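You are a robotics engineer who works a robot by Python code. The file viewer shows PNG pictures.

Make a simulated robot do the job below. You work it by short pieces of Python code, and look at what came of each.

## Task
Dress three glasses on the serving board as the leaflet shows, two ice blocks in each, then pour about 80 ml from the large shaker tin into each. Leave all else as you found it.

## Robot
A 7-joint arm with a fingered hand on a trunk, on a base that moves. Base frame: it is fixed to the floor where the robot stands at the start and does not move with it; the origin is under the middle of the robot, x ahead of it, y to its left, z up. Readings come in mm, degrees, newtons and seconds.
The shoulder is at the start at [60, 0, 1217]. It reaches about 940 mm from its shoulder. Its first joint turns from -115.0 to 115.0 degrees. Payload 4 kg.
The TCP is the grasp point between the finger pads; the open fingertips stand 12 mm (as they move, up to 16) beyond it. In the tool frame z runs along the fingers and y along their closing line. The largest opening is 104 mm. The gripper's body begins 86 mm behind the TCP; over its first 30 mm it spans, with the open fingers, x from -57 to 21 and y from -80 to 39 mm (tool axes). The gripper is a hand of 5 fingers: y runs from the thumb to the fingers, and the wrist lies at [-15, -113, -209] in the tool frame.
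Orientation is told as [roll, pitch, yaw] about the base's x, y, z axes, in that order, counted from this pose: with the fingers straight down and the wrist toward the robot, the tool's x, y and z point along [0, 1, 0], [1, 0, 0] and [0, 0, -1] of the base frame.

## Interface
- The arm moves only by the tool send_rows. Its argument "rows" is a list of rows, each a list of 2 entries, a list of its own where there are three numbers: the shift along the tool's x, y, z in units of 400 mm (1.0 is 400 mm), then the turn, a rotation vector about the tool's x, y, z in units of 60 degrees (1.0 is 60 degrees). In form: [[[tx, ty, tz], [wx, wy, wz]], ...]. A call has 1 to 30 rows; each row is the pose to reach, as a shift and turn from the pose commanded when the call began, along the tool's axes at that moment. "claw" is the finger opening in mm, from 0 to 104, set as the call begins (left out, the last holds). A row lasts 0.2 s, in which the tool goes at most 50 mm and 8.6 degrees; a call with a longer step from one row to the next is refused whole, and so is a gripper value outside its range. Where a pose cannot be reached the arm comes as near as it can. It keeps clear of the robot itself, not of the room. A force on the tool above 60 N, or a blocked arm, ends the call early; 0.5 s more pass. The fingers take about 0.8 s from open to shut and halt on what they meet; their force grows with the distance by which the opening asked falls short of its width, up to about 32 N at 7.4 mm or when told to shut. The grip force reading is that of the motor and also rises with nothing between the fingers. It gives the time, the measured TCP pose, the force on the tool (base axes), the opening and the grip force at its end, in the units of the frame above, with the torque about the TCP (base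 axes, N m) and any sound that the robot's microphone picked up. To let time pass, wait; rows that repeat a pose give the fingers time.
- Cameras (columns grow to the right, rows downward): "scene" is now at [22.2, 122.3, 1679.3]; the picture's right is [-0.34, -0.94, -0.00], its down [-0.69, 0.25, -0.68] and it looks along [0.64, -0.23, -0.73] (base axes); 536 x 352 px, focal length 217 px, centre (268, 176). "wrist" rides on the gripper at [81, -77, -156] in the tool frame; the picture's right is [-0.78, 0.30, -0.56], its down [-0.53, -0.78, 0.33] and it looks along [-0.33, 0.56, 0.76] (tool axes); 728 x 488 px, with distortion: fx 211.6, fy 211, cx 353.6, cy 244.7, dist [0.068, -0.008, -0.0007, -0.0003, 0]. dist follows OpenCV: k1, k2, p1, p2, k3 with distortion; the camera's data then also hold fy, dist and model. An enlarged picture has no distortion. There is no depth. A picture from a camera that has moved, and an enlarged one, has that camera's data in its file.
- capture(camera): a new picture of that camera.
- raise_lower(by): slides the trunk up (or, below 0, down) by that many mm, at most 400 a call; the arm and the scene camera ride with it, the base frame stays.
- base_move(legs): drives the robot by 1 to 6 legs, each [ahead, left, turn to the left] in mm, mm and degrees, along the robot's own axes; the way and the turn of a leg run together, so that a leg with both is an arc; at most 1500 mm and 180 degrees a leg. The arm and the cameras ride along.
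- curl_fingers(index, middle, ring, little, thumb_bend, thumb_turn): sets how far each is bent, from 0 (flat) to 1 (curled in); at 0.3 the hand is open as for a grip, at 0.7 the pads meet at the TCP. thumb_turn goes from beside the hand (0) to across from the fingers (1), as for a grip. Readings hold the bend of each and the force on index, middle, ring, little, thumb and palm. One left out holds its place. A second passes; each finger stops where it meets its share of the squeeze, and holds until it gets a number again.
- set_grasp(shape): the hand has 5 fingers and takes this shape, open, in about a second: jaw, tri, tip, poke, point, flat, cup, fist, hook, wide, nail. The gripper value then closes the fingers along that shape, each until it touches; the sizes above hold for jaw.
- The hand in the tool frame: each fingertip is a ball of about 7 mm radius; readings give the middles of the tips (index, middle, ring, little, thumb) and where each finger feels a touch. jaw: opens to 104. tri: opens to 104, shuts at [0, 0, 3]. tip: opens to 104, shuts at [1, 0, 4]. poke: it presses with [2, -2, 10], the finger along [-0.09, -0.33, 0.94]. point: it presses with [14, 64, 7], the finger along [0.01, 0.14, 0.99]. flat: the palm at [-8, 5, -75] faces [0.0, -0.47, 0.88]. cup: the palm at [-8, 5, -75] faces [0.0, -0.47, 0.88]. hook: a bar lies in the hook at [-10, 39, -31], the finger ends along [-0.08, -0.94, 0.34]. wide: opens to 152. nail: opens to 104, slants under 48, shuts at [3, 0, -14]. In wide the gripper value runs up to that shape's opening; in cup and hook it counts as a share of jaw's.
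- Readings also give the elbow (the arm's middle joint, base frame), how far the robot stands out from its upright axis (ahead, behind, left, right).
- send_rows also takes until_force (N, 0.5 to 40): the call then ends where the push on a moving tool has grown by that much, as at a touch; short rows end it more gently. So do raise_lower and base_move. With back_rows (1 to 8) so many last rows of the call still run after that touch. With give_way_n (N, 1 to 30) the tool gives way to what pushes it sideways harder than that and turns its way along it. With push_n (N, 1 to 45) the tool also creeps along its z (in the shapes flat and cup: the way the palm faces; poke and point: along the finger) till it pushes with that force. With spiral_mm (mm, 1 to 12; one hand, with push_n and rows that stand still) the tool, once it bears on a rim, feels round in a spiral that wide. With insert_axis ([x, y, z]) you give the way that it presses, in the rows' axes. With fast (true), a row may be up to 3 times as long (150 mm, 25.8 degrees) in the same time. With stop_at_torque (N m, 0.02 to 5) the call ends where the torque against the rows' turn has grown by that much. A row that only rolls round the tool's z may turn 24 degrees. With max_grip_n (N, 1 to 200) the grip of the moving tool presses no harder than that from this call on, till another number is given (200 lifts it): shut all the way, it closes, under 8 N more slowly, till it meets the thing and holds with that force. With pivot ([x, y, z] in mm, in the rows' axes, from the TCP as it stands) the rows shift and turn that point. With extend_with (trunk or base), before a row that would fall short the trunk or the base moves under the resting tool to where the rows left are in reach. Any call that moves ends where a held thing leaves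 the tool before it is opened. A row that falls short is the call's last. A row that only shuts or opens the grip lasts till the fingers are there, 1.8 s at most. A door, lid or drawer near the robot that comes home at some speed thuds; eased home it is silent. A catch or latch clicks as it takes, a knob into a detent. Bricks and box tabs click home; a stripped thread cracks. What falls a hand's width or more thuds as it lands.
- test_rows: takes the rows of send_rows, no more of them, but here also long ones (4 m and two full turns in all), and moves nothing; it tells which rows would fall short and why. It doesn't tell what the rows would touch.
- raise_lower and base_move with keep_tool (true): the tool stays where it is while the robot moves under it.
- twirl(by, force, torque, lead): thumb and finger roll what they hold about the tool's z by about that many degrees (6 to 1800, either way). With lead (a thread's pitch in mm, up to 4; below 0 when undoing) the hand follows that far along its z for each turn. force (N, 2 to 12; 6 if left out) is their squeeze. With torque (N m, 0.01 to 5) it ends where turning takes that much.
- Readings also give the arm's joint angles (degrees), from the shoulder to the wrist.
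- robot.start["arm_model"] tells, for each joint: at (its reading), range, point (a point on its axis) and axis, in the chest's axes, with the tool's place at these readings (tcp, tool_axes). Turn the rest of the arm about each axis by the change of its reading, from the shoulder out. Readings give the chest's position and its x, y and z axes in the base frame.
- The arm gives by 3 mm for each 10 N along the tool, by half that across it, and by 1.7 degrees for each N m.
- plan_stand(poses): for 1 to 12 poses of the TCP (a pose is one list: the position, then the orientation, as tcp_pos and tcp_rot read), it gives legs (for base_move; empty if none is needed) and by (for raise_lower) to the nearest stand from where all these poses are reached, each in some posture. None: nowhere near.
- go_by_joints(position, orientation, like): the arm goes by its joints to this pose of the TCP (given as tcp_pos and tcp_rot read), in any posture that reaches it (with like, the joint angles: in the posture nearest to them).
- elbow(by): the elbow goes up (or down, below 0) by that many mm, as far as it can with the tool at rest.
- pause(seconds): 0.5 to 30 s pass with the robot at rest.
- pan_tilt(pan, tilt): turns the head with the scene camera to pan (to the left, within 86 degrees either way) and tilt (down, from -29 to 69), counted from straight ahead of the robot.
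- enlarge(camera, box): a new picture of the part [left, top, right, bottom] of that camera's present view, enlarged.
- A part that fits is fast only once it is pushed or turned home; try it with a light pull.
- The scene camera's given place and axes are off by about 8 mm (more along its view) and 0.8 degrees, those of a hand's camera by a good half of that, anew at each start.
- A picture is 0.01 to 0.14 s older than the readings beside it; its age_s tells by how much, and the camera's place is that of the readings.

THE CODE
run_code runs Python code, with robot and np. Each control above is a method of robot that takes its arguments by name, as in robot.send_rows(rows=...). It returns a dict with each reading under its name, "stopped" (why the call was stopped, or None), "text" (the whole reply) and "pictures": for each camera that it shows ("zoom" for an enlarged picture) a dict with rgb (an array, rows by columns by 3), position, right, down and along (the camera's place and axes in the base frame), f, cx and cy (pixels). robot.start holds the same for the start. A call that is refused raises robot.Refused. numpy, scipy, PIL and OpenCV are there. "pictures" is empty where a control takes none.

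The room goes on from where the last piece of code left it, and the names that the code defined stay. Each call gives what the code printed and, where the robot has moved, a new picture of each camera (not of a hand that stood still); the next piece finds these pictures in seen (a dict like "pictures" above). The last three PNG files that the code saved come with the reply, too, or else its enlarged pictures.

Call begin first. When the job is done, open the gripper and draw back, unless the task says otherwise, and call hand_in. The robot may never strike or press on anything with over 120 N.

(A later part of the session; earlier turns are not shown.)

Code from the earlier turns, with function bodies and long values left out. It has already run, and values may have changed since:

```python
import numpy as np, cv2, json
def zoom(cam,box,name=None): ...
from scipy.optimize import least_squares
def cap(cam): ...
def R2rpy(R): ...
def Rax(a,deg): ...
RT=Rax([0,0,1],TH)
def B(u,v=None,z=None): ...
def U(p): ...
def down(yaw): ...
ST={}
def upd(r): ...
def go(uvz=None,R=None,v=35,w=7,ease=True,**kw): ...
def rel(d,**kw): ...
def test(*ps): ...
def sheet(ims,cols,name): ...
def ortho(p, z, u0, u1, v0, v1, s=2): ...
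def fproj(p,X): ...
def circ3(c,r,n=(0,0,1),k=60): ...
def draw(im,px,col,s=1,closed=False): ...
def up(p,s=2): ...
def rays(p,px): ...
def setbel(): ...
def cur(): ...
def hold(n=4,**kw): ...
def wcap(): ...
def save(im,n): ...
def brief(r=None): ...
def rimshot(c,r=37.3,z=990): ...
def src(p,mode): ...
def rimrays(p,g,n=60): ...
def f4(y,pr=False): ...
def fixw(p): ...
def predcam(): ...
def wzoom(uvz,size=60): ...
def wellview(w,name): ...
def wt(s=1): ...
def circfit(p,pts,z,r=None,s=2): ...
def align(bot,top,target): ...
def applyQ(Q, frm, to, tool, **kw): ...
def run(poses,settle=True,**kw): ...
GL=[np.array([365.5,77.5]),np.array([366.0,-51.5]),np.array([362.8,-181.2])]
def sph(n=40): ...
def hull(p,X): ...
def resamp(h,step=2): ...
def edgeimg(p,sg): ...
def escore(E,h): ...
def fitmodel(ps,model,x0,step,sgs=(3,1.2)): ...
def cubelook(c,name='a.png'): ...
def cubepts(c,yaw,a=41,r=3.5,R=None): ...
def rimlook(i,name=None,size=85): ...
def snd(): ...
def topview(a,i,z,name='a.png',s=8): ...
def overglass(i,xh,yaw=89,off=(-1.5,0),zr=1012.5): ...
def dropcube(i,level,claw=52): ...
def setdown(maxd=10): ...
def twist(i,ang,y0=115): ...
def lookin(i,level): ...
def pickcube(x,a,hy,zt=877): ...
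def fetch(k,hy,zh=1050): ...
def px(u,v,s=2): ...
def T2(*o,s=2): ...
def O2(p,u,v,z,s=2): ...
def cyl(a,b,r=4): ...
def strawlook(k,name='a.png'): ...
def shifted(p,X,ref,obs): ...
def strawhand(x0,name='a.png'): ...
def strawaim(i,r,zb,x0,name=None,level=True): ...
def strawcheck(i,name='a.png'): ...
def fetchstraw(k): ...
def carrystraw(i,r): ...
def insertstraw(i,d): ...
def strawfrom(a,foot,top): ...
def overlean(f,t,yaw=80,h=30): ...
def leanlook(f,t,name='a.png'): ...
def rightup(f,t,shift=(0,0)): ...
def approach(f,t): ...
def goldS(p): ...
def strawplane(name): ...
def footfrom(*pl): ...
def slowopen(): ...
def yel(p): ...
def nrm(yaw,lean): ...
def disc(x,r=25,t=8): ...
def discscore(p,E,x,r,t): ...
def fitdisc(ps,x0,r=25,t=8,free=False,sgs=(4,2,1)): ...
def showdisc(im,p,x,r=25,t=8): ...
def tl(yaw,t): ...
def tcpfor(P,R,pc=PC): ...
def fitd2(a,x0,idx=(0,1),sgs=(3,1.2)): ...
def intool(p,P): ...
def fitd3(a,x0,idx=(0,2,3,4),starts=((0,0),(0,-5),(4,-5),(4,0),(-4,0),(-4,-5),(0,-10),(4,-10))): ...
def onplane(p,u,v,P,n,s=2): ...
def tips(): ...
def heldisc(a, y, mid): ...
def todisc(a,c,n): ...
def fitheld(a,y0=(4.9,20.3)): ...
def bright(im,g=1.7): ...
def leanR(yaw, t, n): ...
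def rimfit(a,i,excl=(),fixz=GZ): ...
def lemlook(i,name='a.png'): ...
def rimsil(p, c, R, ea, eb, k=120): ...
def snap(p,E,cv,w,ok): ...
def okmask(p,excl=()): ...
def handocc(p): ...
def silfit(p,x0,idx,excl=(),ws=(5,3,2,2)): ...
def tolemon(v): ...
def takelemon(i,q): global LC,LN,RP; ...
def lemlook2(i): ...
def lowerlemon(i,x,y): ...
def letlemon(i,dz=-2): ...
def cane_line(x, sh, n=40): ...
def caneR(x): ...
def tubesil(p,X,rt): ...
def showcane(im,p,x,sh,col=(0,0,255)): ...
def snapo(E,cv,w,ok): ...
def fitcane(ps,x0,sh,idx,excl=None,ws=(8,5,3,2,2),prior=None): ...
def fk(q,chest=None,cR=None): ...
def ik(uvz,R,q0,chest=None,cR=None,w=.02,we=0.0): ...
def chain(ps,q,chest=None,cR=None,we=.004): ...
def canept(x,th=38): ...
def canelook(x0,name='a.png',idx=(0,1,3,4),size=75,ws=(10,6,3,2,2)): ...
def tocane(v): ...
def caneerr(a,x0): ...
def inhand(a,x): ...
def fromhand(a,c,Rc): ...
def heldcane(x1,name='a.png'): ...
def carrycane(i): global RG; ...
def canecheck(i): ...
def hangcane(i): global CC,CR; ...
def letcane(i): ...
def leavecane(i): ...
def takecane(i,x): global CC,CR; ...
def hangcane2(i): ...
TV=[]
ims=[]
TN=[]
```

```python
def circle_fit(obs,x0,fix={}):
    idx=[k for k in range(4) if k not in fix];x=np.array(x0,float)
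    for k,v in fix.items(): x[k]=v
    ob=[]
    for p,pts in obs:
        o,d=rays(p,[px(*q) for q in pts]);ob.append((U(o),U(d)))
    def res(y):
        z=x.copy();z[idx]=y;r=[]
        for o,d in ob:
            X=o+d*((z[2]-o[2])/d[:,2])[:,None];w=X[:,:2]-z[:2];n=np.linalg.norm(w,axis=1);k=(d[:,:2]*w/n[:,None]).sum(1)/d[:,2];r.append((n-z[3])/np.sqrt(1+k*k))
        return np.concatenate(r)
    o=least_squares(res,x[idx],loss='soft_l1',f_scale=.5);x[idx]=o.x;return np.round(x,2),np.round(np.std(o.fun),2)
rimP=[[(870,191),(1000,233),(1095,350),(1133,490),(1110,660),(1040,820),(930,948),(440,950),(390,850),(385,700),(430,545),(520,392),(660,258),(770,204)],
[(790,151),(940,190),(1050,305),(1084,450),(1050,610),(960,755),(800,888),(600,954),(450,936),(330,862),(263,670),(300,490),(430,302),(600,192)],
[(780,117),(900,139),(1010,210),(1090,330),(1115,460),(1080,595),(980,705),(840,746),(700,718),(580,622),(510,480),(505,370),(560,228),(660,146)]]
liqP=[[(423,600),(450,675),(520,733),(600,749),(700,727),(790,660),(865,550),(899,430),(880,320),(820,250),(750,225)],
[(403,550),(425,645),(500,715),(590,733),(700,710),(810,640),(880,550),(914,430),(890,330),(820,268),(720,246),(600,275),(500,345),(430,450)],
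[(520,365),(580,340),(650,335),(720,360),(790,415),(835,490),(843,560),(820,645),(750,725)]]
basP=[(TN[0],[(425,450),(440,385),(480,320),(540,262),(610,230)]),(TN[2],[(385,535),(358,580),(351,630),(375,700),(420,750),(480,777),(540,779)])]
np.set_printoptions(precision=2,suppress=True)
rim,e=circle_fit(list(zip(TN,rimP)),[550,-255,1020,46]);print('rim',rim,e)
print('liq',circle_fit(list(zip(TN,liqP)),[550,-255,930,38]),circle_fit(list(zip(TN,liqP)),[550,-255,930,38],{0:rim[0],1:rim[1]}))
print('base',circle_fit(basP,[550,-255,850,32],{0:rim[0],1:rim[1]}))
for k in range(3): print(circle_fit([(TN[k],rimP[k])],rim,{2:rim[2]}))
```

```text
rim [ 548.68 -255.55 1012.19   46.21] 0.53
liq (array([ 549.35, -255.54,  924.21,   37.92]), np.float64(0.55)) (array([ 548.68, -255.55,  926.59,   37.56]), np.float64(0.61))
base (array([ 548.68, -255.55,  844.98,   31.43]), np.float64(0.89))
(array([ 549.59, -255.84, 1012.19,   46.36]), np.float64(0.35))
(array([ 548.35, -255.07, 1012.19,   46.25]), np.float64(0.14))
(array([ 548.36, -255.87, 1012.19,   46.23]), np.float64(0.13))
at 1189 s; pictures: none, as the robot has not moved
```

```python
def side(az,th=0):
    z=np.array([np.cos(np.radians(az)),np.sin(np.radians(az)),0]);x=np.array([0,0,1.]);return RT@np.c_[x,np.cross(z,x),z]@Rax([0,0,1],th)
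TC=np.array([548.7,-255.5]);GH=935
LIP=np.array([1012-GH,46,0.])
def pourpose(i,th,lip=(-14,0,1040),az=90): R=side(az,th);return tcpfor([GL[i][0]+lip[0],GL[i][1]+lip[1],lip[2]],R,LIP),R
def zdir(az): return np.array([np.cos(np.radians(az)),np.sin(np.radians(az)),0])
ch=np.array(ST['chest position']);print(U(ch),ST['trunk travel left (down, up)'])
pick=[(np.r_[TC,GH+120]-110*zdir(60),side(60)),(np.r_[TC,GH]-110*zdir(60),side(60)),(np.r_[TC,GH],side(60)),([500,-330,1000],side(65)),([300,-330,1000],side(75)),([235,-300,1000],side(85,10))]
pour=[([235,-300,1000],side(85,10))]+[pourpose(i,t) for i in (2,1,0) for t in (45,65,88)]
for q0 in ([40,60,-20,70,-100,-60,0],[40,60,0,70,80,60,-150],[40,60,0,70,80,60,150]):
    print('start',q0);q=chain(pick,q0,ch+[0,0,-180]);chain(pour,q,ch+[0,0,-40])
```

```text
[ -47.     75.62 1307.3 ] [-887.0, 103.0]
start [40, 60, -20, 70, -100, -60, 0]
[494.0, -351.0, 1055.0] [49, 69, 0, 58, -88, -86, 143] err 0.0 elb [ 161. -228. 1252.] wr [ 291. -475. 1040.]
[494.0, -351.0, 935.0] [49, 85, 0, 48, -87, -87, 137] err 0.0 elb [ 171. -247. 1157.] wr [ 291. -475.  920.]
[549.0, -256.0, 935.0] [41, 78, 3, 64, -81, -80, 126] err 0.0 elb [ 210. -217. 1198.] wr [ 346. -380.  920.]
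[500, -330, 1000] [47, 77, -1, 53, -88, -90, 141] err 0.0 elb [ 180. -234. 1207.] wr [ 309. -472.  985.]
[300, -330, 1000] [61, 72, -5, 63, -105, -110, 131] err 0.0 elb [  99. -259. 1234.] wr [ 136. -503.  985.]
[235, -300, 1000] [66, 68, -2, 68, -123, -112, 133] err 0.0 elb [  70. -258. 1257.] wr [ 103. -498. 1005.]
[235, -300, 1000] [66, 88, -2, 53, -124, -109, 128] err 0.0 elb [  73. -282. 1278.] wr [ 103. -498. 1005.]
[261.0, -182.0, 1018.0] [51, 68, -8, 86, -131, -88, 144] err 0.0 elb [ 151. -231. 1398.] wr [ 170. -391. 1088.]
[259.0, -182.0, 1049.0] [45, 61, -12, 88, -139, -88, 164] err 0.0 elb [ 169. -200. 1437.] wr [ 197. -391. 1146.]
[269.0, -182.0, 1083.0] [14, 72, -56, 85, -122, -112, 169] err 0.4 elb [ 305.  -95. 1373.] wr [ 250. -391. 1196.]
[265.0, -53.0, 1018.0] [23, 68, -29, 109, -108, -92, 125] err 0.0 elb [ 271. -132. 1398.] wr [ 174. -262. 1088.]
[263.0, -53.0, 1049.0] [20, 58, -30, 111, -119, -86, 149] err 0.0 elb [ 259. -103. 1452.] wr [ 201. -262. 1146.]
[273.0, -53.0, 1083.0] [0, 62, -51, 108, -121, -100, 169] err 0.0 elb [ 312.   -9. 1431.] wr [ 254. -262. 1196.]
[264.0, 80.0, 1018.0] [9, 67, -24, 128, -93, -86, 114] err 0.0 elb [ 309.  -62. 1403.] wr [ 173. -129. 1088.]
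[262.0, 80.0, 1049.0] [5, 54, -27, 130, -105, -77, 142] err 0.0 elb [ 281.  -29. 1471.] wr [ 200. -129. 1146.]
[273.0, 80.0, 1083.0] [-24, 61, -55, 126, -107, -98, 169] err 0.1 elb [ 311.  116. 1439.] wr [ 253. -129. 1196.]
start [40, 60, 0, 70, 80, 60, -150]
[494.0, -351.0, 1055.0] [51, 69, 6, 58, 88, 84, -37] err 0.0 elb [ 148. -235. 1251.] wr [ 291. -475. 1040.]
[494.0, -351.0, 935.0] [50, 85, 4, 48, 89, 85, -43] err 0.0 elb [ 163. -251. 1157.] wr [ 291. -475.  920.]
[549.0, -256.0, 935.0] [42, 78, 5, 64, 97, 79, -54] err 0.0 elb [ 204. -221. 1198.] wr [ 346. -380.  920.]
[500, -330, 1000] [47, 77, 1, 53, 90, 89, -39] err 0.0 elb [ 176. -236. 1207.] wr [ 309. -472.  985.]
[300, -330, 1000] [62, 72, -4, 63, 74, 110, -49] err 0.0 elb [  96. -260. 1234.] wr [ 136. -503.  985.]
[235, -300, 1000] [66, 68, -2, 68, 57, 112, -47] err 0.0 elb [  70. -258. 1257.] wr [ 103. -498. 1005.]
[235, -300, 1000] [66, 88, -2, 53, 56, 109, -52] err 0.0 elb [  72. -282. 1278.] wr [ 103. -498. 1005.]
[261.0, -182.0, 1018.0] [51, 68, -8, 86, 49, 88, -36] err 0.0 elb [ 151. -231. 1398.] wr [ 170. -391. 1088.]
[259.0, -182.0, 1049.0] [45, 61, -12, 88, 41, 88, -16] err 0.0 elb [ 169. -200. 1437.] wr [ 197. -391. 1146.]
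[269.0, -182.0, 1083.0] [38, 57, -16, 85, 33, 93, 8] err 0.0 elb [ 193. -167. 1459.] wr [ 250. -391. 1196.]
[265.0, -53.0, 1018.0] [50, 62, 0, 109, 52, 70, -44] err 0.0 elb [ 149. -213. 1433.] wr [ 174. -262. 1088.]
[263.0, -53.0, 1049.0] [41, 52, -5, 111, 46, 71, -20] err 0.0 elb [ 171. -165. 1481.] wr [ 201. -262. 1146.]
[273.0, -53.0, 1083.0] [31, 46, -10, 108, 37, 78, 9] err 0.0 elb [ 192. -116. 1508.] wr [ 254. -262. 1196.]
[264.0, 80.0, 1018.0] [41, 62, 4, 128, 70, 58, -60] err 0.0 elb [ 190. -189. 1432.] wr [ 173. -129. 1088.]
[262.0, 80.0, 1049.0] [30, 49, -1, 130, 63, 58, -30] err 0.0 elb [ 201. -123. 1496.] wr [ 200. -129. 1146.]
[273.0, 80.0, 1083.0] [18, 40, -7, 126, 50, 65, 7] err 0.0 elb [ 203.  -57. 1535.] wr [ 253. -129. 1196.]
start [40, 60, 0, 70, 80, 60, 150]
[494.0, -351.0, 1055.0] [74, 109, 105, 52, 161, -62, 169] err 41.4 elb [  23. -269. 1014.] wr [ 299. -484. 1013.]
[494.0, -351.0, 935.0] [74, 115, 99, 48, 161, -63, 169] err 0.0 elb [  25. -256.  982.] wr [ 291. -475.  920.]
[549.0, -256.0, 935.0] [74, 117, 95, 64, 161, -46, 169] err 0.6 elb [  25. -248.  967.] wr [ 346. -380.  919.]
[500, -330, 1000] [72, 111, 102, 49, 161, -67, 169] err 21.9 elb [  37. -264. 1002.] wr [ 313. -477.  971.]
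[300, -330, 1000] [95, 110, 95, 61, 161, -86, 169] err 25.2 elb [ -95. -250. 1011.] wr [ 139. -508.  977.]
[235, -300, 1000] [100, 103, 86, 64, 161, -96, 169] err 44.6 elb [-125. -251. 1051.] wr [ 107. -508.  998.]
[235, -300, 1000] [95, 111, 76, 53, 161, -97, 164] err 0.0 elb [ -97. -246. 1142.] wr [ 103. -498. 1005.]
[261.0, -182.0, 1018.0] [96, 93, 57, 82, 161, -76, 169] err 88.6 elb [-106. -267. 1248.] wr [ 155. -400. 1057.]
[259.0, -182.0, 1049.0] [89, 83, 51, 80, 161, -82, 169] err 155.0 elb [ -66. -276. 1311.] wr [ 176. -419. 1102.]
[269.0, -182.0, 1083.0] [63, 77, 32, 58, 161, -108, 169] err 220.3 elb [  88. -269. 1348.] wr [ 297. -465. 1146.]
[265.0, -53.0, 1018.0] [104, 93, 50, 109, 161, -52, 169] err 89.6 elb [-153. -246. 1247.] wr [ 131. -253. 1043.]
[263.0, -53.0, 1049.0] [105, 84, 47, 114, 161, -50, 169] err 164.8 elb [-158. -242. 1302.] wr [ 106. -249. 1073.]
[273.0, -53.0, 1083.0] [102, 73, 45, 116, 161, -54, 169] err 253.4 elb [-134. -240. 1368.] wr [ 102. -264. 1110.]
[264.0, 80.0, 1018.0] [103, 97, 39, 129, 161, -26, 169] err 74.5 elb [-148. -247. 1228.] wr [ 115. -109. 1043.]
[262.0, 80.0, 1049.0] [109, 89, 31, 140, 161, -15, 169] err 146.3 elb [-178. -232. 1271.] wr [  63.  -72. 1076.]
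[273.0, 80.0, 1083.0] [109, 88, 21, 149, 161, 0, 169] err 228.1 elb [-178. -232. 1282.] wr [  34.  -20. 1101.]
at 1189 s; pictures: none, as the robot has not moved
```

```python
print(test(([480,-330,1250],down(20)),([380,-450,1300],down(0))))
go([480,-330,1250],down(20),v=30,w=5);go([380,-450,1300],down(0),v=30,w=5);brief()
upd(robot.set_grasp(shape='jaw'));hold(3,claw=104,max_grip_n=200)
P,R=[430,-400,1290],side(55)
q,e,el,wr=ik(P,R,[55,50,5,70,88,84,-37],we=.004);print(q,e,el,wr)
try:
    r=upd(robot.go_by_joints(position=B(P).tolist(),orientation=list(map(float,R2rpy(R))),like=q.tolist()));upd(robot.pause(seconds=.5));setbel();brief();print(r['text'][:300])
    print(np.abs(cur()[1]-R).max())
except robot.Refused as e: print('refused',e)
```

```text
every row is in reach
fingertips at the last pose, as now bent (base frame): [[496.0, -340.0, 1296.0], [474.0, -354.0, 1347.0], [475.0, -370.0, 1356.0], [477.0, -382.0, 1362.0], [455.0, -350.0, 1297.0]]
t 1195.7 stop None uvz [ 380.   -448.86 1300.5 ] bel [ 380.   -449.75 1300.11] rpyT [-0.2  0.2 -0.2] F [-0.3, -0.1, 0.4] w 26.4 ff [0.0, 0.0, 0.0, 0.0, 0.1, 0.0] J [28, 50, -48, 56, -108, -81, 95] elb [ 205. -117. 1536.] []
[ 57.85  63.05   3.46  60.27  88.53  86.74 -33.31] 0.008953646090566347 [ 107.83 -234.67 1466.86] [ 217.04 -506.24 1274.97]
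t 1204.1 stop None uvz [ 430.34 -399.06 1289.1 ] bel [ 430.34 -399.06 1289.1 ] rpyT [ 89.9   0.  -34.8] F [0.0, 0.0, 0.3] w 99.2 ff [0.0, 0.0, 0.1, 0.0, 0.0, 0.0] J [58, 63, 3, 61, 89, 87, -34] elb [ 105. -234. 1470.] []
t: 1203.6
tcp_pos: [514.0, -283.1, 1289.0]
tcp_rot: [89.9, 0.0, -20.8]
ft_force: [-0.1, -0.2, 0.3]
wrist_torque: [0.03, 0.0, 0.02]
gripper_width: 99.2
finger_force: 0.1
shape: jaw
bend: [0.3, 0.3, 0.3, 0.34, 0.33, 0.97]
finger forces: [0.0, 0.0, 0.0, 0.1, 0.1, 0.0]
fingertips: [[6.2, 58.0, 3.0], [-1
0.003261527995859159
at 1204 s; pictures: scene, wrist
```

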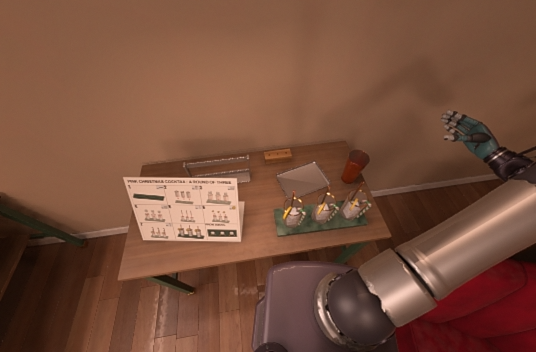

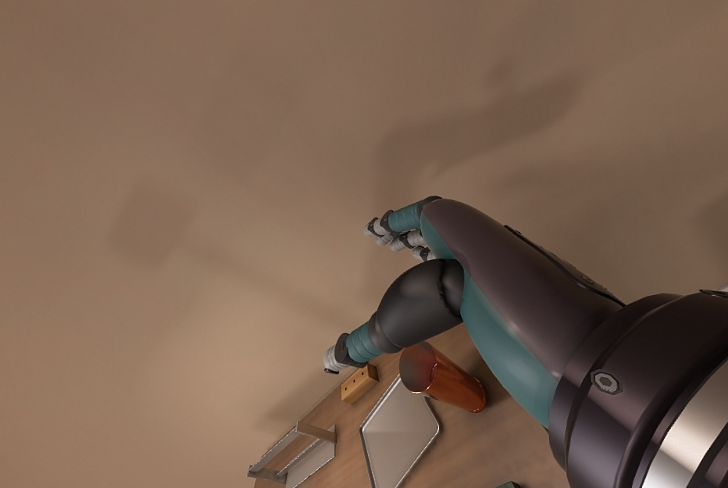

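```python
upd(robot.pan_tilt(pan=-40,tilt=55));S1=cap('scene');save(up(S1),'a.png')
r=upd(robot.raise_lower(by=-180));upd(robot.pause(seconds=.5));setbel();brief()
S2=cap('scene');save(up(S2),'b.png')
a=wzoom([549,-255,930],150);save(bright(up(a),1.3),'c.png');TN.append(a)
```

```text
t 1208.9 stop None uvz [ 429.35 -400.98 1110.8 ] bel [ 429.35 -400.98 1110.8 ] rpyT [ 89.9   0.  -34.8] F [0.5, -0.5, -0.3] w 99.2 ff [0.0, 0.0, 0.0, 0.0, 0.0, 0.0] J [57, 63, 3, 60, 89, 87, -33] elb [ 107. -234. 1284.] []
at 1209 s; pictures: scene, wrist, a.png, b.png, c.png
```

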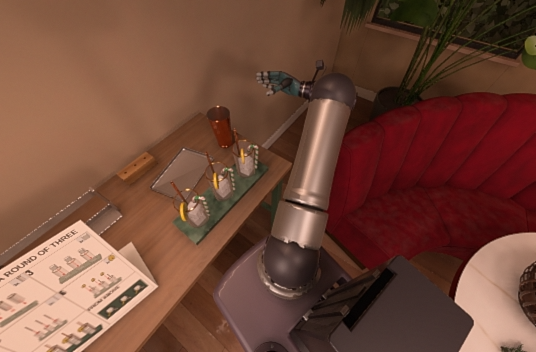

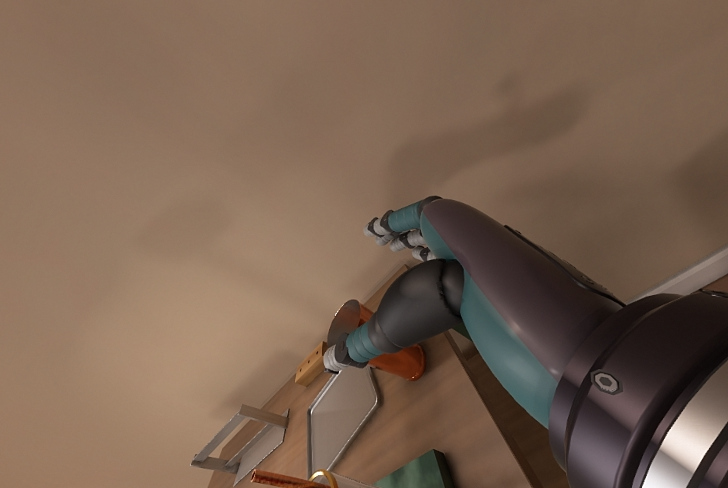

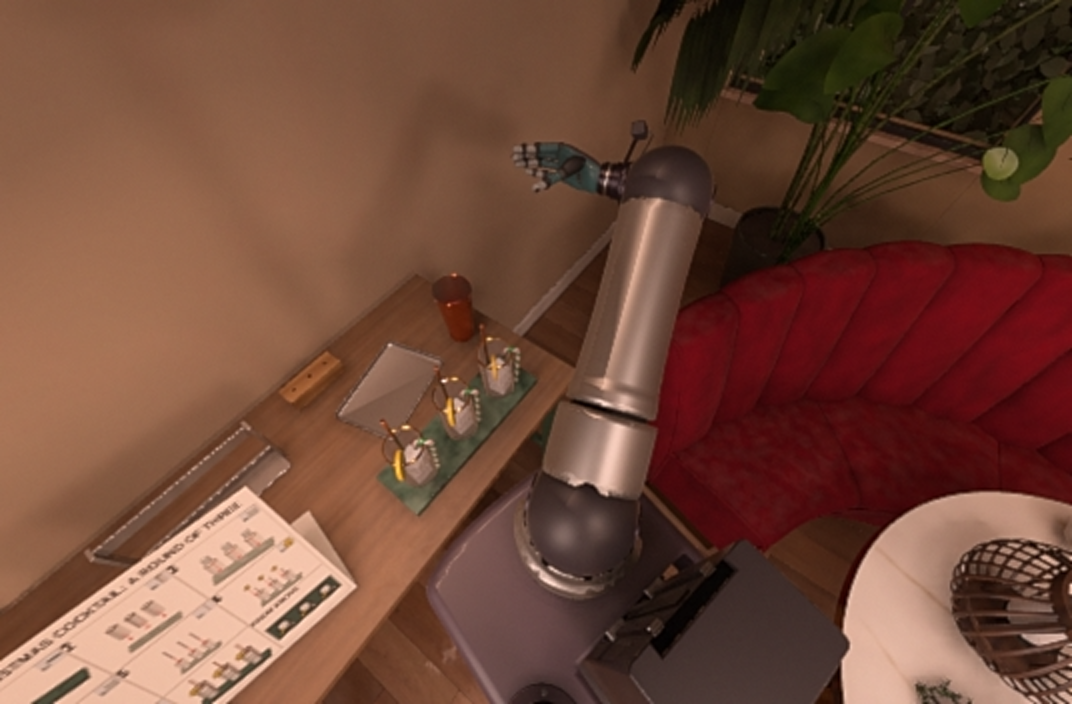

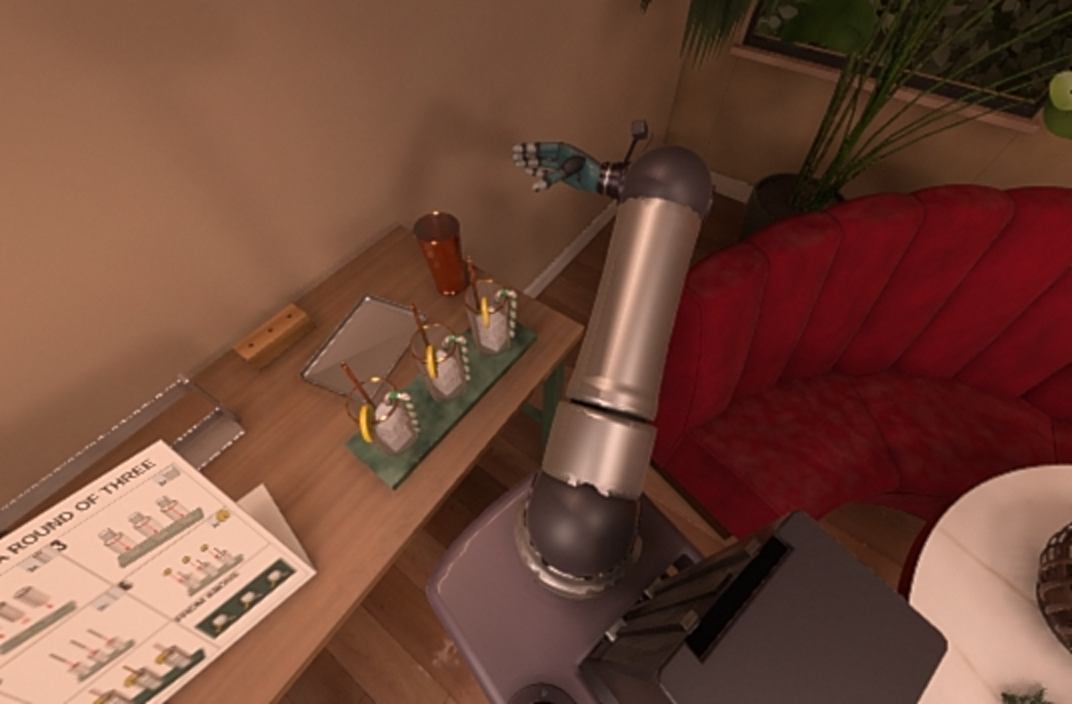

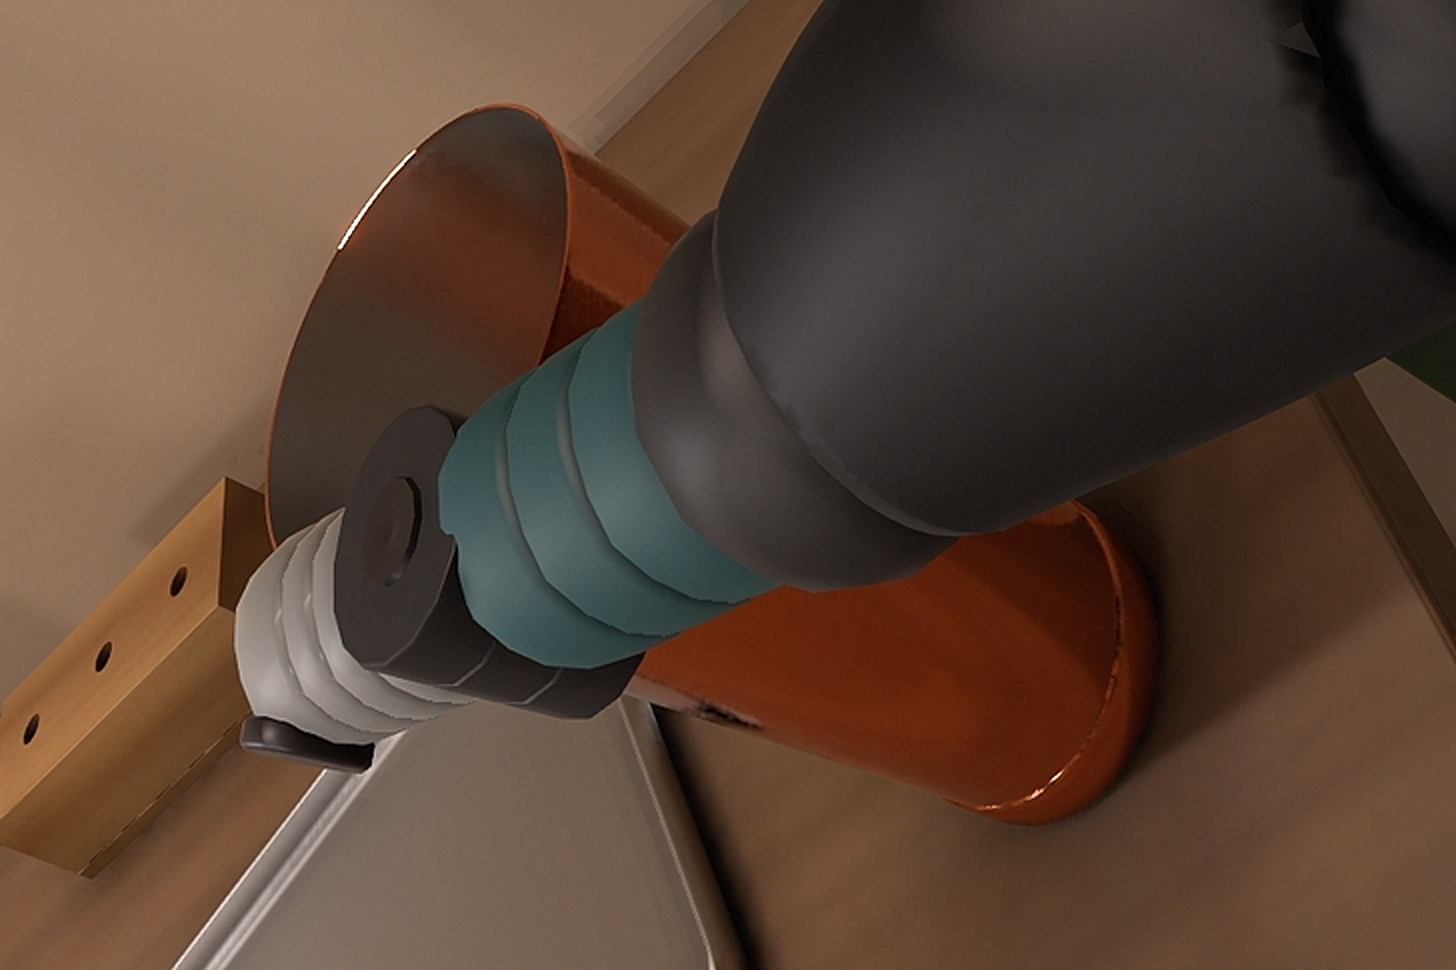

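```python
print(T2((S1,870,250),(S2,912,197)),T2((S1,800,275),(S2,836,222)),T2((S1,738,298),(S2,762,254)))
for z in (700,800,900): print(z,O2(S2,690,272,z),O2(S2,660,450,z))
upd(robot.pan_tilt(pan=-20,tilt=50))
AZ=60;RS=side(AZ)
print(test((np.r_[TC,1040]-115*zdir(AZ),RS),(np.r_[TC,GH]-115*zdir(AZ),RS),(np.r_[TC,GH],RS)).split('\n')[0])
go(np.r_[TC,1040]-115*zdir(AZ),RS,v=20,w=3);brief()
go(np.r_[TC,GH]-115*zdir(AZ),RS,v=15,until_force=5);brief()
a=wzoom([549,-255,935],175);save(bright(up(a),1.3),'a.png');TN.append(a)
s=cap('scene');c=fproj(s,B([556,-265,930]))[0];S3=zoom('scene',[int(c[0]-54),int(c[1]-36),int(c[0]+54),int(c[1]+36)]);save(up(S3),'b.png')
```

```text
(array([ -239.96, -1209.12,   876.14]), array([1.26, 1.26])) (array([-103.89, -966.57,  887.63]), array([0.47, 0.47])) (array([   8.64, -938.55,  744.01]), array([0.74, 0.74]))
700 [ 150.17 -803.9   700.  ] [ -25.21 -272.83  700.  ]
800 [ 130.28 -692.74  800.  ] [ -25.14 -222.1   800.  ]
900 [ 110.4  -581.58  900.  ] [ -25.06 -171.37  900.  ]
every row is in reach
t 1212.7 stop None uvz [ 495.17 -354.42 1039.2 ] bel [ 493.23 -354.75 1039.59] rpyT [ 90.1   0.2 -30.5] F [0.1, 0.1, 0.7] w 99.2 ff [0.0, 0.0, 0.0, 0.1, 0.0, 0.0] J [51, 71, 5, 57, 89, 84, -38] elb [ 148. -240. 1242.] []
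t 1218.1 stop None uvz [ 490.15 -355.13  935.6 ] bel [ 490.82 -355.1   935.22] rpyT [ 90.1  -0.2 -30. ] F [0.0, 0.7, -0.1] w 99.2 ff [0.0, 0.0, 0.1, 0.1, 0.1, 0.1] J [51, 85, 5, 47, 88, 85, -43] elb [ 156. -254. 1158.] []
at 1218 s; pictures: scene, wrist, a.png, b.png
```

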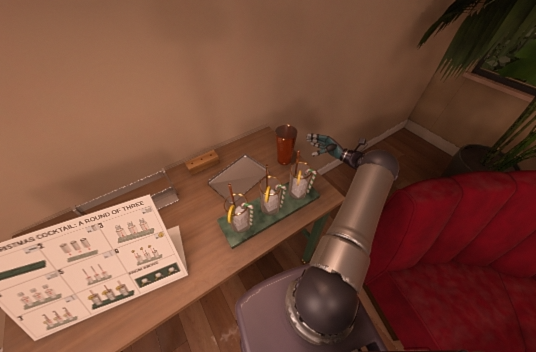

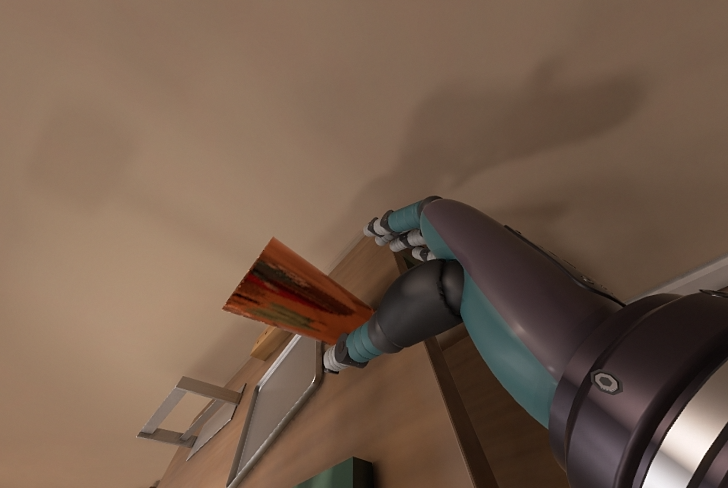

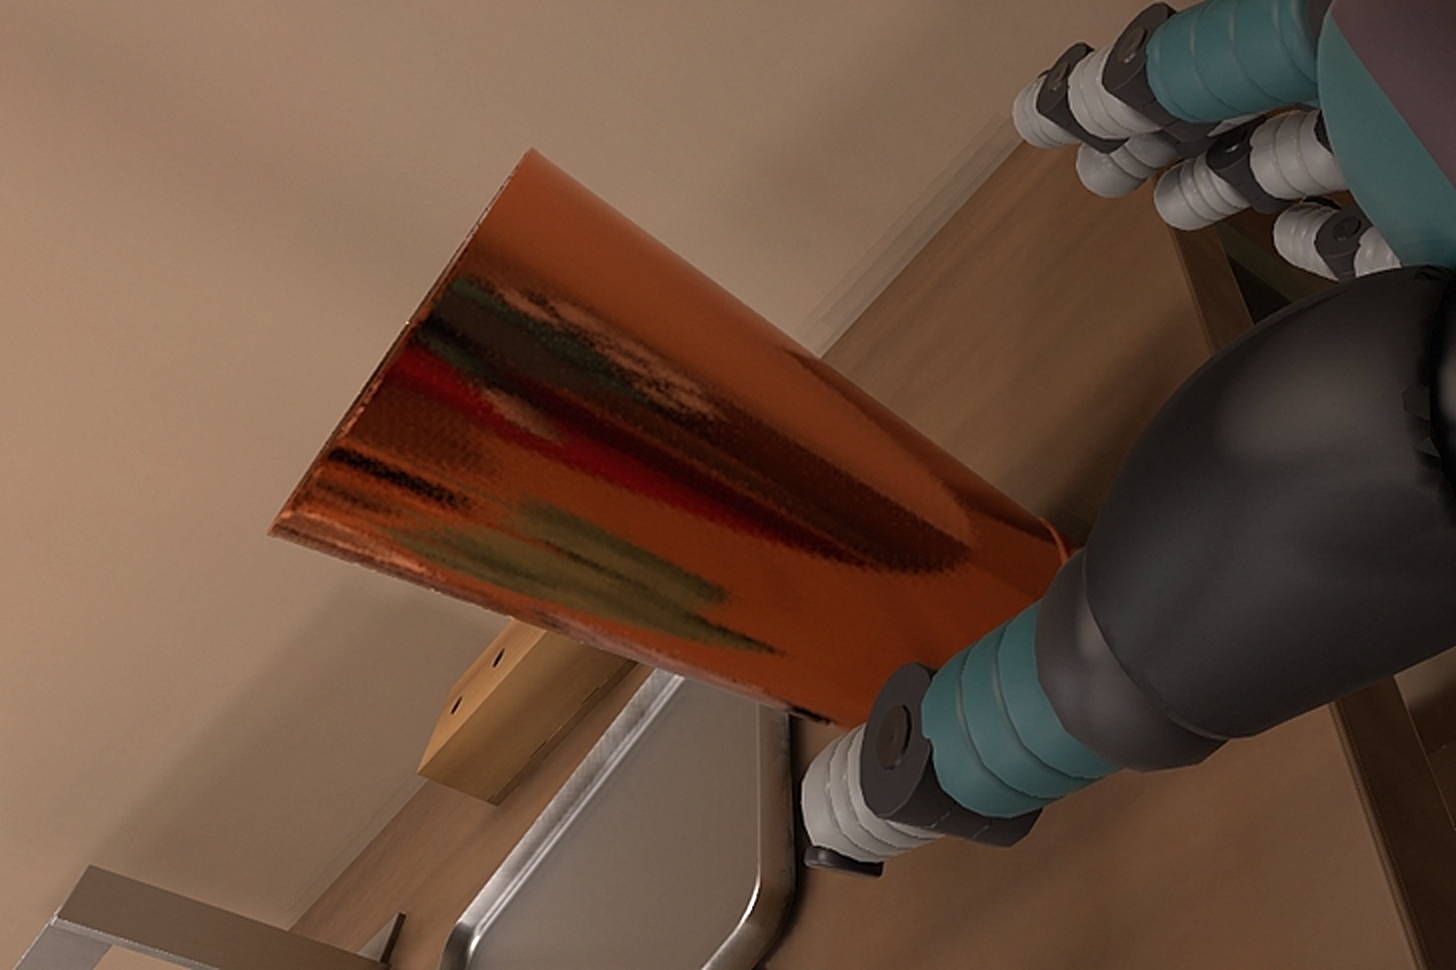

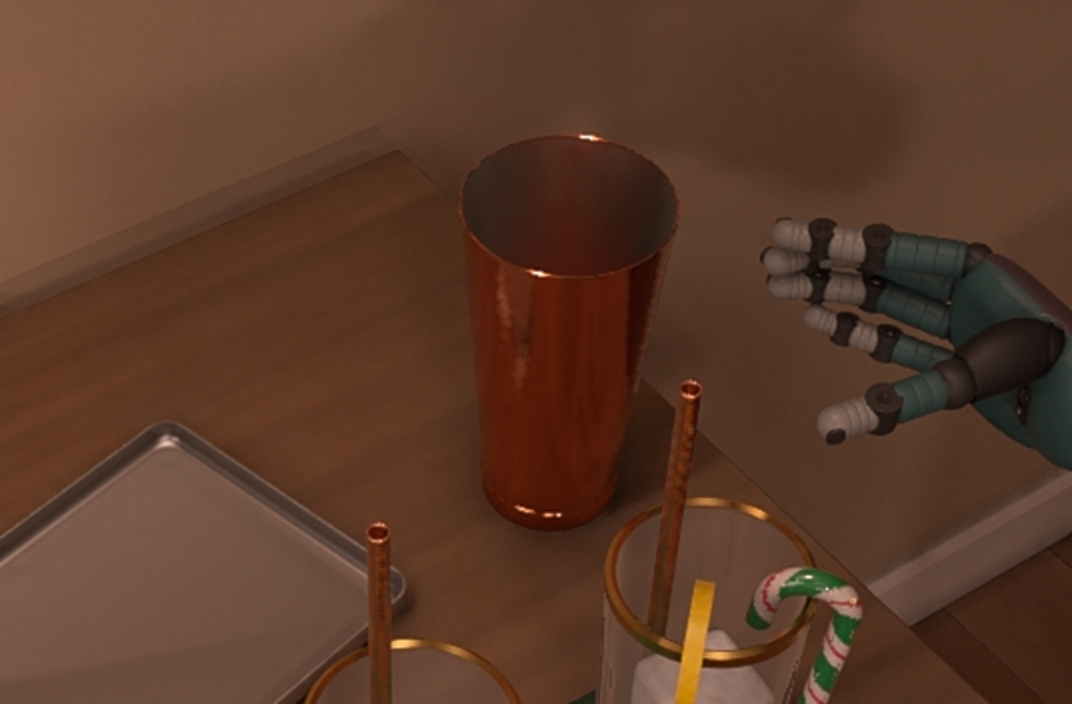

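```python
sil=[(TN[4],[(560,171),(700,272),(850,378),(1035,512),(290,544),(450,600),(640,663),(835,727)]),(TN[3],[(630,695),(790,748),(945,800),(570,137),(685,222)]),(TN[2],[(490,355),(440,440),(392,522),(560,777),(680,762)])]
rimO=list(zip(TN[:3],rimP))+[(TN[3],[(500,103),(440,128),(380,190),(320,280),(275,410),(266,500),(273,545),(545,120),(568,180),(566,260),(545,360)]),(TN[4],[(530,149),(269,533),(420,305),(340,425),(490,205)])]
def tinres(x):
    r=[]
    for p,pts in rimO:
        C=fproj(p,B(circ3([x[0],x[1],x[2]],x[3],k=1500)));dep=np.linalg.norm(B([x[0],x[1],x[2]])-p['position'])/p['f']
        for q in pts: r.append(np.linalg.norm(C-np.array(px(*q)),axis=1).min()*dep)
    for p,pts in sil:
        o,d=rays(p,[px(*q) for q in pts]);o=U(o);d=U(d)
        for dd in d:
            X=o+np.arange(100,600,.5)[:,None]*dd;r.append((np.hypot(X[:,0]-x[0],X[:,1]-x[1])-(x[3]+x[4]*(X[:,2]-x[2]))).min())
    return np.array(r)
o=least_squares(tinres,[548.7,-255.5,1014,46,.09],x_scale=[1,1,1,1,.01],diff_step=None,loss='soft_l1',f_scale=.5);TX=o.x;print(TX,TX[4]*1000,np.std(o.fun));print(o.fun[-18:])
rad=lambda z:TX[3]+TX[4]*(z-TX[2])
print('r at base, grasp',rad(845),rad(935))
for k in range(3):
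    print(circle_fit([(TN[k],rimP[k])],[*TX[:4]],{2:TX[2]}))
# liquid level: circle on the cone's inner wall, per view centred by that view's rim
for k in range(3):
    c=circle_fit([(TN[k],rimP[k])],[*TX[:4]],{2:TX[2]})[0]
    best=min(((circle_fit([(TN[k],liqP[k])],[c[0],c[1],z,0],{1:c[1],2:z,3:rad(z)-.7})[1],z) for z in np.arange(915,945,.5)))
    print(k,best,circle_fit([(TN[k],liqP[k])],[c[0],c[1],928,38],{0:c[0],1:c[1]}))
im=bright(up(TN[4]),1.3);draw(im,hull(TN[4],B(np.r_[circ3(TX[:3],TX[3]),circ3([*TX[:2],845],rad(845))])),(0,0,255),2,True);save(im,'a.png')
im=bright(up(TN[3]),1.3);draw(im,hull(TN[3],B(np.r_[circ3(TX[:3],TX[3]),circ3([*TX[:2],845],rad(845))])),(0,0,255),2,True);save(im,'b.png')
```

```text
[ 548.63 -255.47 1012.1    46.16    0.08] 81.94953347327038 0.5781533256420447
[-0.13 -0.13  0.3   0.22  0.09  0.14 -0.44 -1.27  0.49  0.48  0.59 -0.23 -0.71 -1.   -1.15 -1.36  0.52  0.13]
r at base, grasp 32.464978898110644 39.84043691070497
(array([ 549.62, -255.85, 1012.1 ,   46.37]), np.float64(0.35))
(array([ 548.36, -255.07, 1012.1 ,   46.27]), np.float64(0.14))
(array([ 548.41, -255.87, 1012.1 ,   46.25]), np.float64(0.13))
0 (np.float64(0.21), np.float64(923.5)) (array([ 549.62, -255.85,  926.21,   37.68]), np.float64(0.3))
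1 (np.float64(0.25), np.float64(922.0)) (array([ 548.36, -255.07,  930.19,   37.21]), np.float64(0.32))
2 (np.float64(0.35), np.float64(921.5)) (array([ 548.41, -255.87,  925.36,   37.75]), np.float64(0.35))
at 1218 s; pictures: a.png, b.png
```

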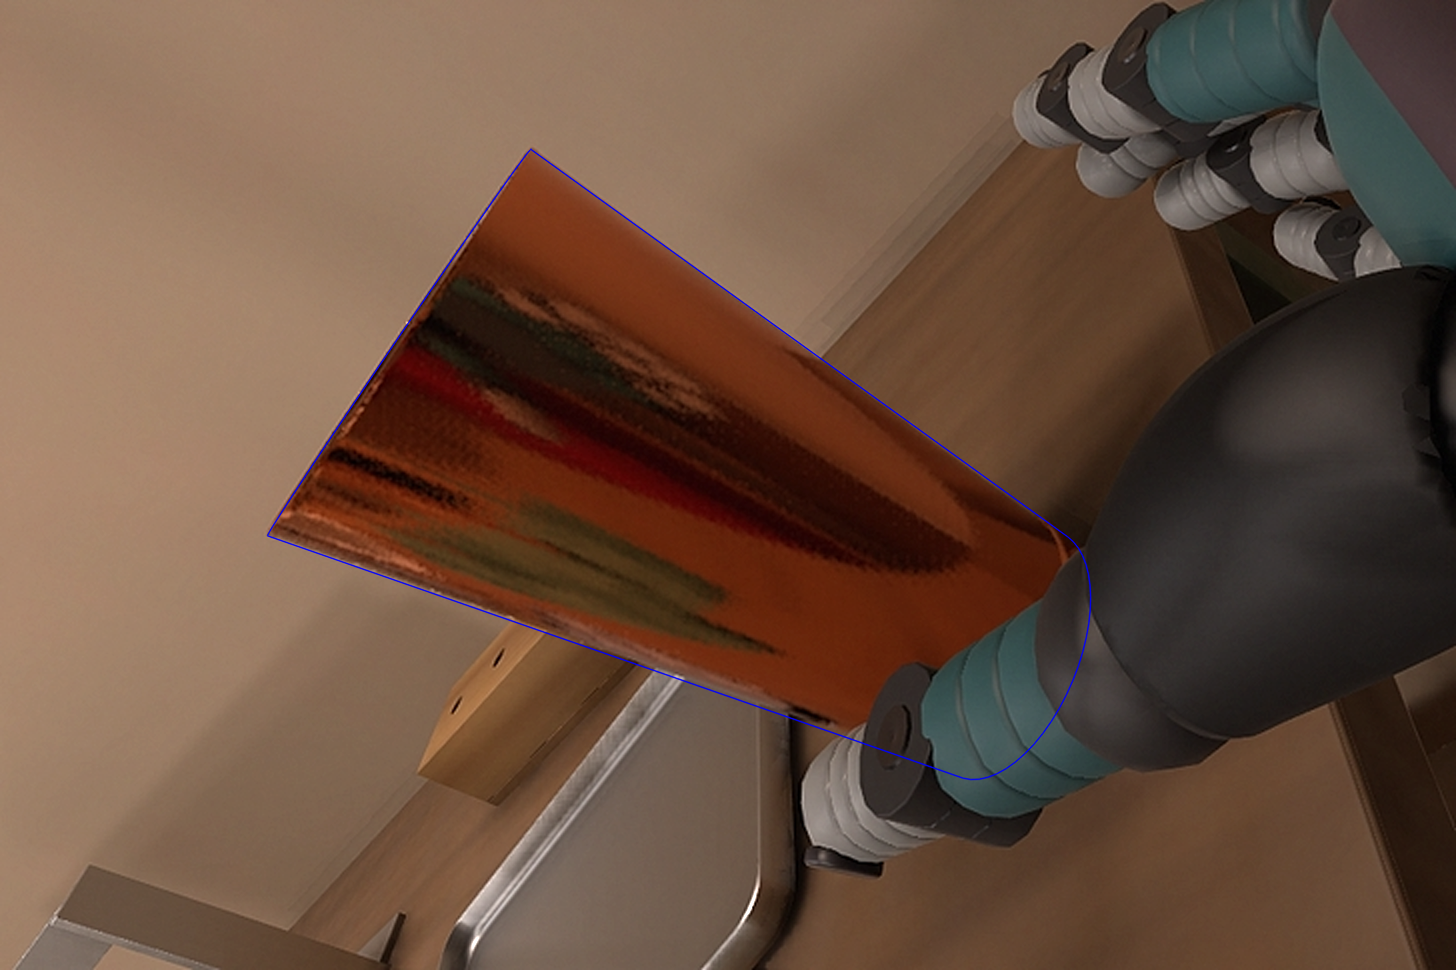

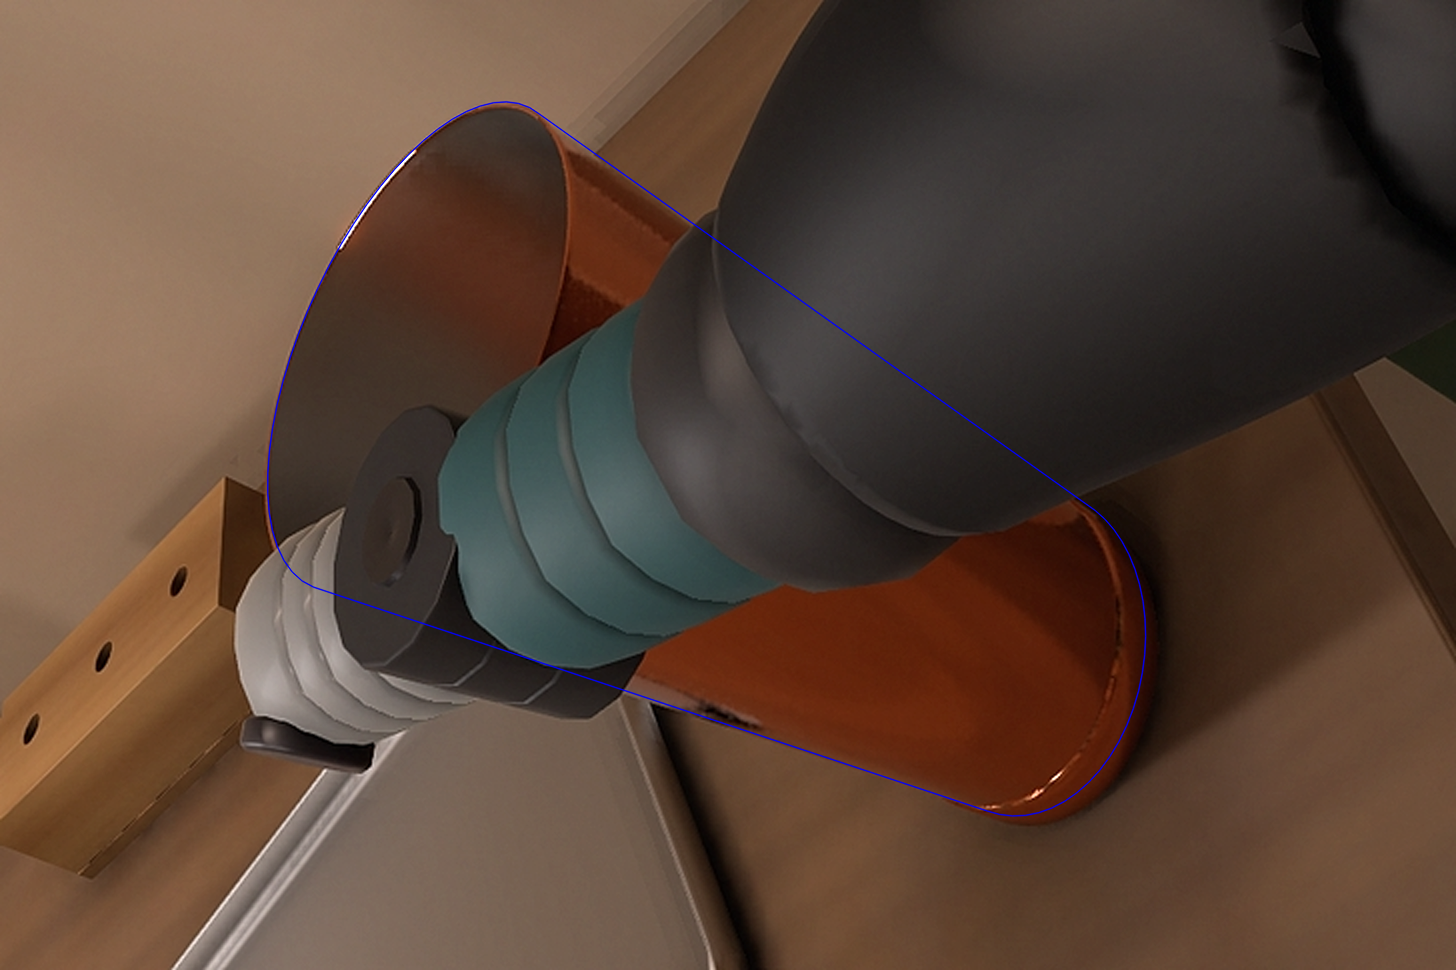

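```python
print(circle_fit(basP+[(TN[3],[(1158,620),(1145,720),(1100,790),(1030,825),(1120,525)])],[548,-255,842,32],{0:TX[0],1:TX[1]}))
TZ=841.0;HT=TX[2]-TZ
def Vkeep(th,H=168.,rt=45.5,k=.083,head=0):
    s=np.linspace(0,H,600);r=rt-k*s    # s: depth below rim
    # liquid where y*sin+s*cos >= rt*sin - head
    t=np.radians(th);y0=np.clip((rt*np.sin(t)-head-s*np.cos(t))/np.sin(t),-r,r)
    A=r*r*np.arccos(y0/r)-y0*np.sqrt(r*r-y0*y0);return np.trapezoid(A,s)/1000 if hasattr(np,'trapezoid') else np.trapz(A,s)/1000
def Vup(z,H=168.,rt=45.5,k=.083):
    s=np.linspace(TX[2]-z,H,400);return (np.pi*(rt-k*s)**2).mean()*(H-s[0])/1000
print([(z,round(Vup(z))) for z in (920,924,928)])
print([(t,round(Vkeep(t))) for t in range(52,87,2)])
F0=wt(10);print(F0,ST['wrist_torque']);print(wt(10))
```

```text
(array([ 548.63, -255.47,  838.71,   30.74]), np.float64(1.07))
[(920, 288), (924, 306), (928, 325)]
[(52, 467), (54, 446), (56, 424), (58, 400), (60, 373), (62, 345), (64, 313), (66, 278), (68, 242), (70, 205), (72, 169), (74, 134), (76, 101), (78, 71), (80, 45), (82, 22), (84, 5), (86, 0)]
[0.   0.   0.03] [0.02, 0.01, 0.01]
[-0.13  0.    0.06]
at 1238 s; pictures: scene, wrist
```

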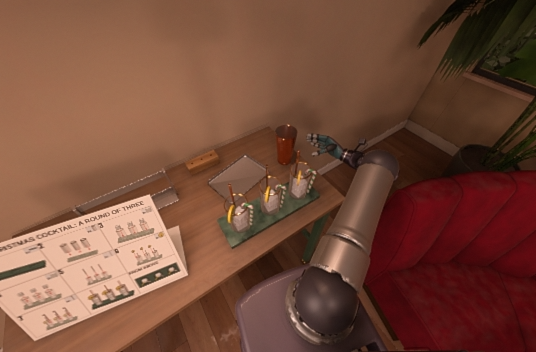

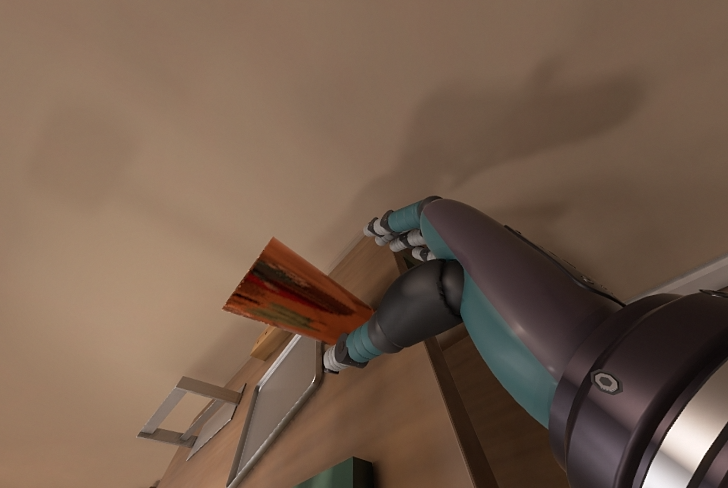

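```python
TC=TX[:2].copy();GH=928;TZ=840.
go(np.r_[TC,GH]-60*zdir(AZ),RS,v=12,until_force=4);brief()
r=go(np.r_[TC,GH]+5*zdir(AZ),RS,v=8,until_force=3);brief();print(ST['fingertips'])
def tinpts(c=None,ax=None):
    c=np.array(TX[:3]) if c is None else np.array(c);ax=np.array([0,0,1.]) if ax is None else np.array(ax)
    return B(np.r_[circ3(c,TX[3],ax),circ3(c-ax*172,TX[3]-172*TX[4],ax)])
a=wzoom([*TC,950],135);im=bright(up(a),1.3);draw(im,hull(a,tinpts()),(0,0,255),2,True);save(im,'a.png');print(intool(a,[*TC,GH]))
s=cap('scene');c=fproj(s,B([556,-265,930]))[0];S3=zoom('scene',[int(c[0]-54),int(c[1]-36),int(c[0]+54),int(c[1]+36)]);save(up(S3),'b.png')
```

```text
t 1241.7 stop None uvz [ 517.72 -306.55  926.5 ] bel [ 518.37 -307.18  927.57] rpyT [ 90.1  -0.2 -30. ] F [0.0, 0.5, -0.6] w 99.2 ff [0.0, 0.0, 0.0, 0.0, 0.0, 0.0] J [48, 83, 6, 56, 91, 81, -49] elb [ 176. -244. 1175.] []
t 1245.8 stop None uvz [ 551.2  -249.97  928.2 ] bel [ 551.15 -250.85  928.05] rpyT [ 90.1  -0.2 -29.9] F [0.3, -0.5, -1.2] w 99.2 ff [0.0, 0.0, 0.0, 0.1, 0.0, 0.0] J [44, 80, 10, 64, 94, 76, -56] elb [ 192. -230. 1192.] []
[[6.2, 58.0, 3.0], [-11.0, 59.1, 4.2], [-26.8, 60.0, -0.7], [-43.1, 53.5, -16.6], [0.4, -58.9, 1.8]]
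[-0.19  0.7  -5.67]
at 1246 s; pictures: scene, wrist, a.png, b.png
```

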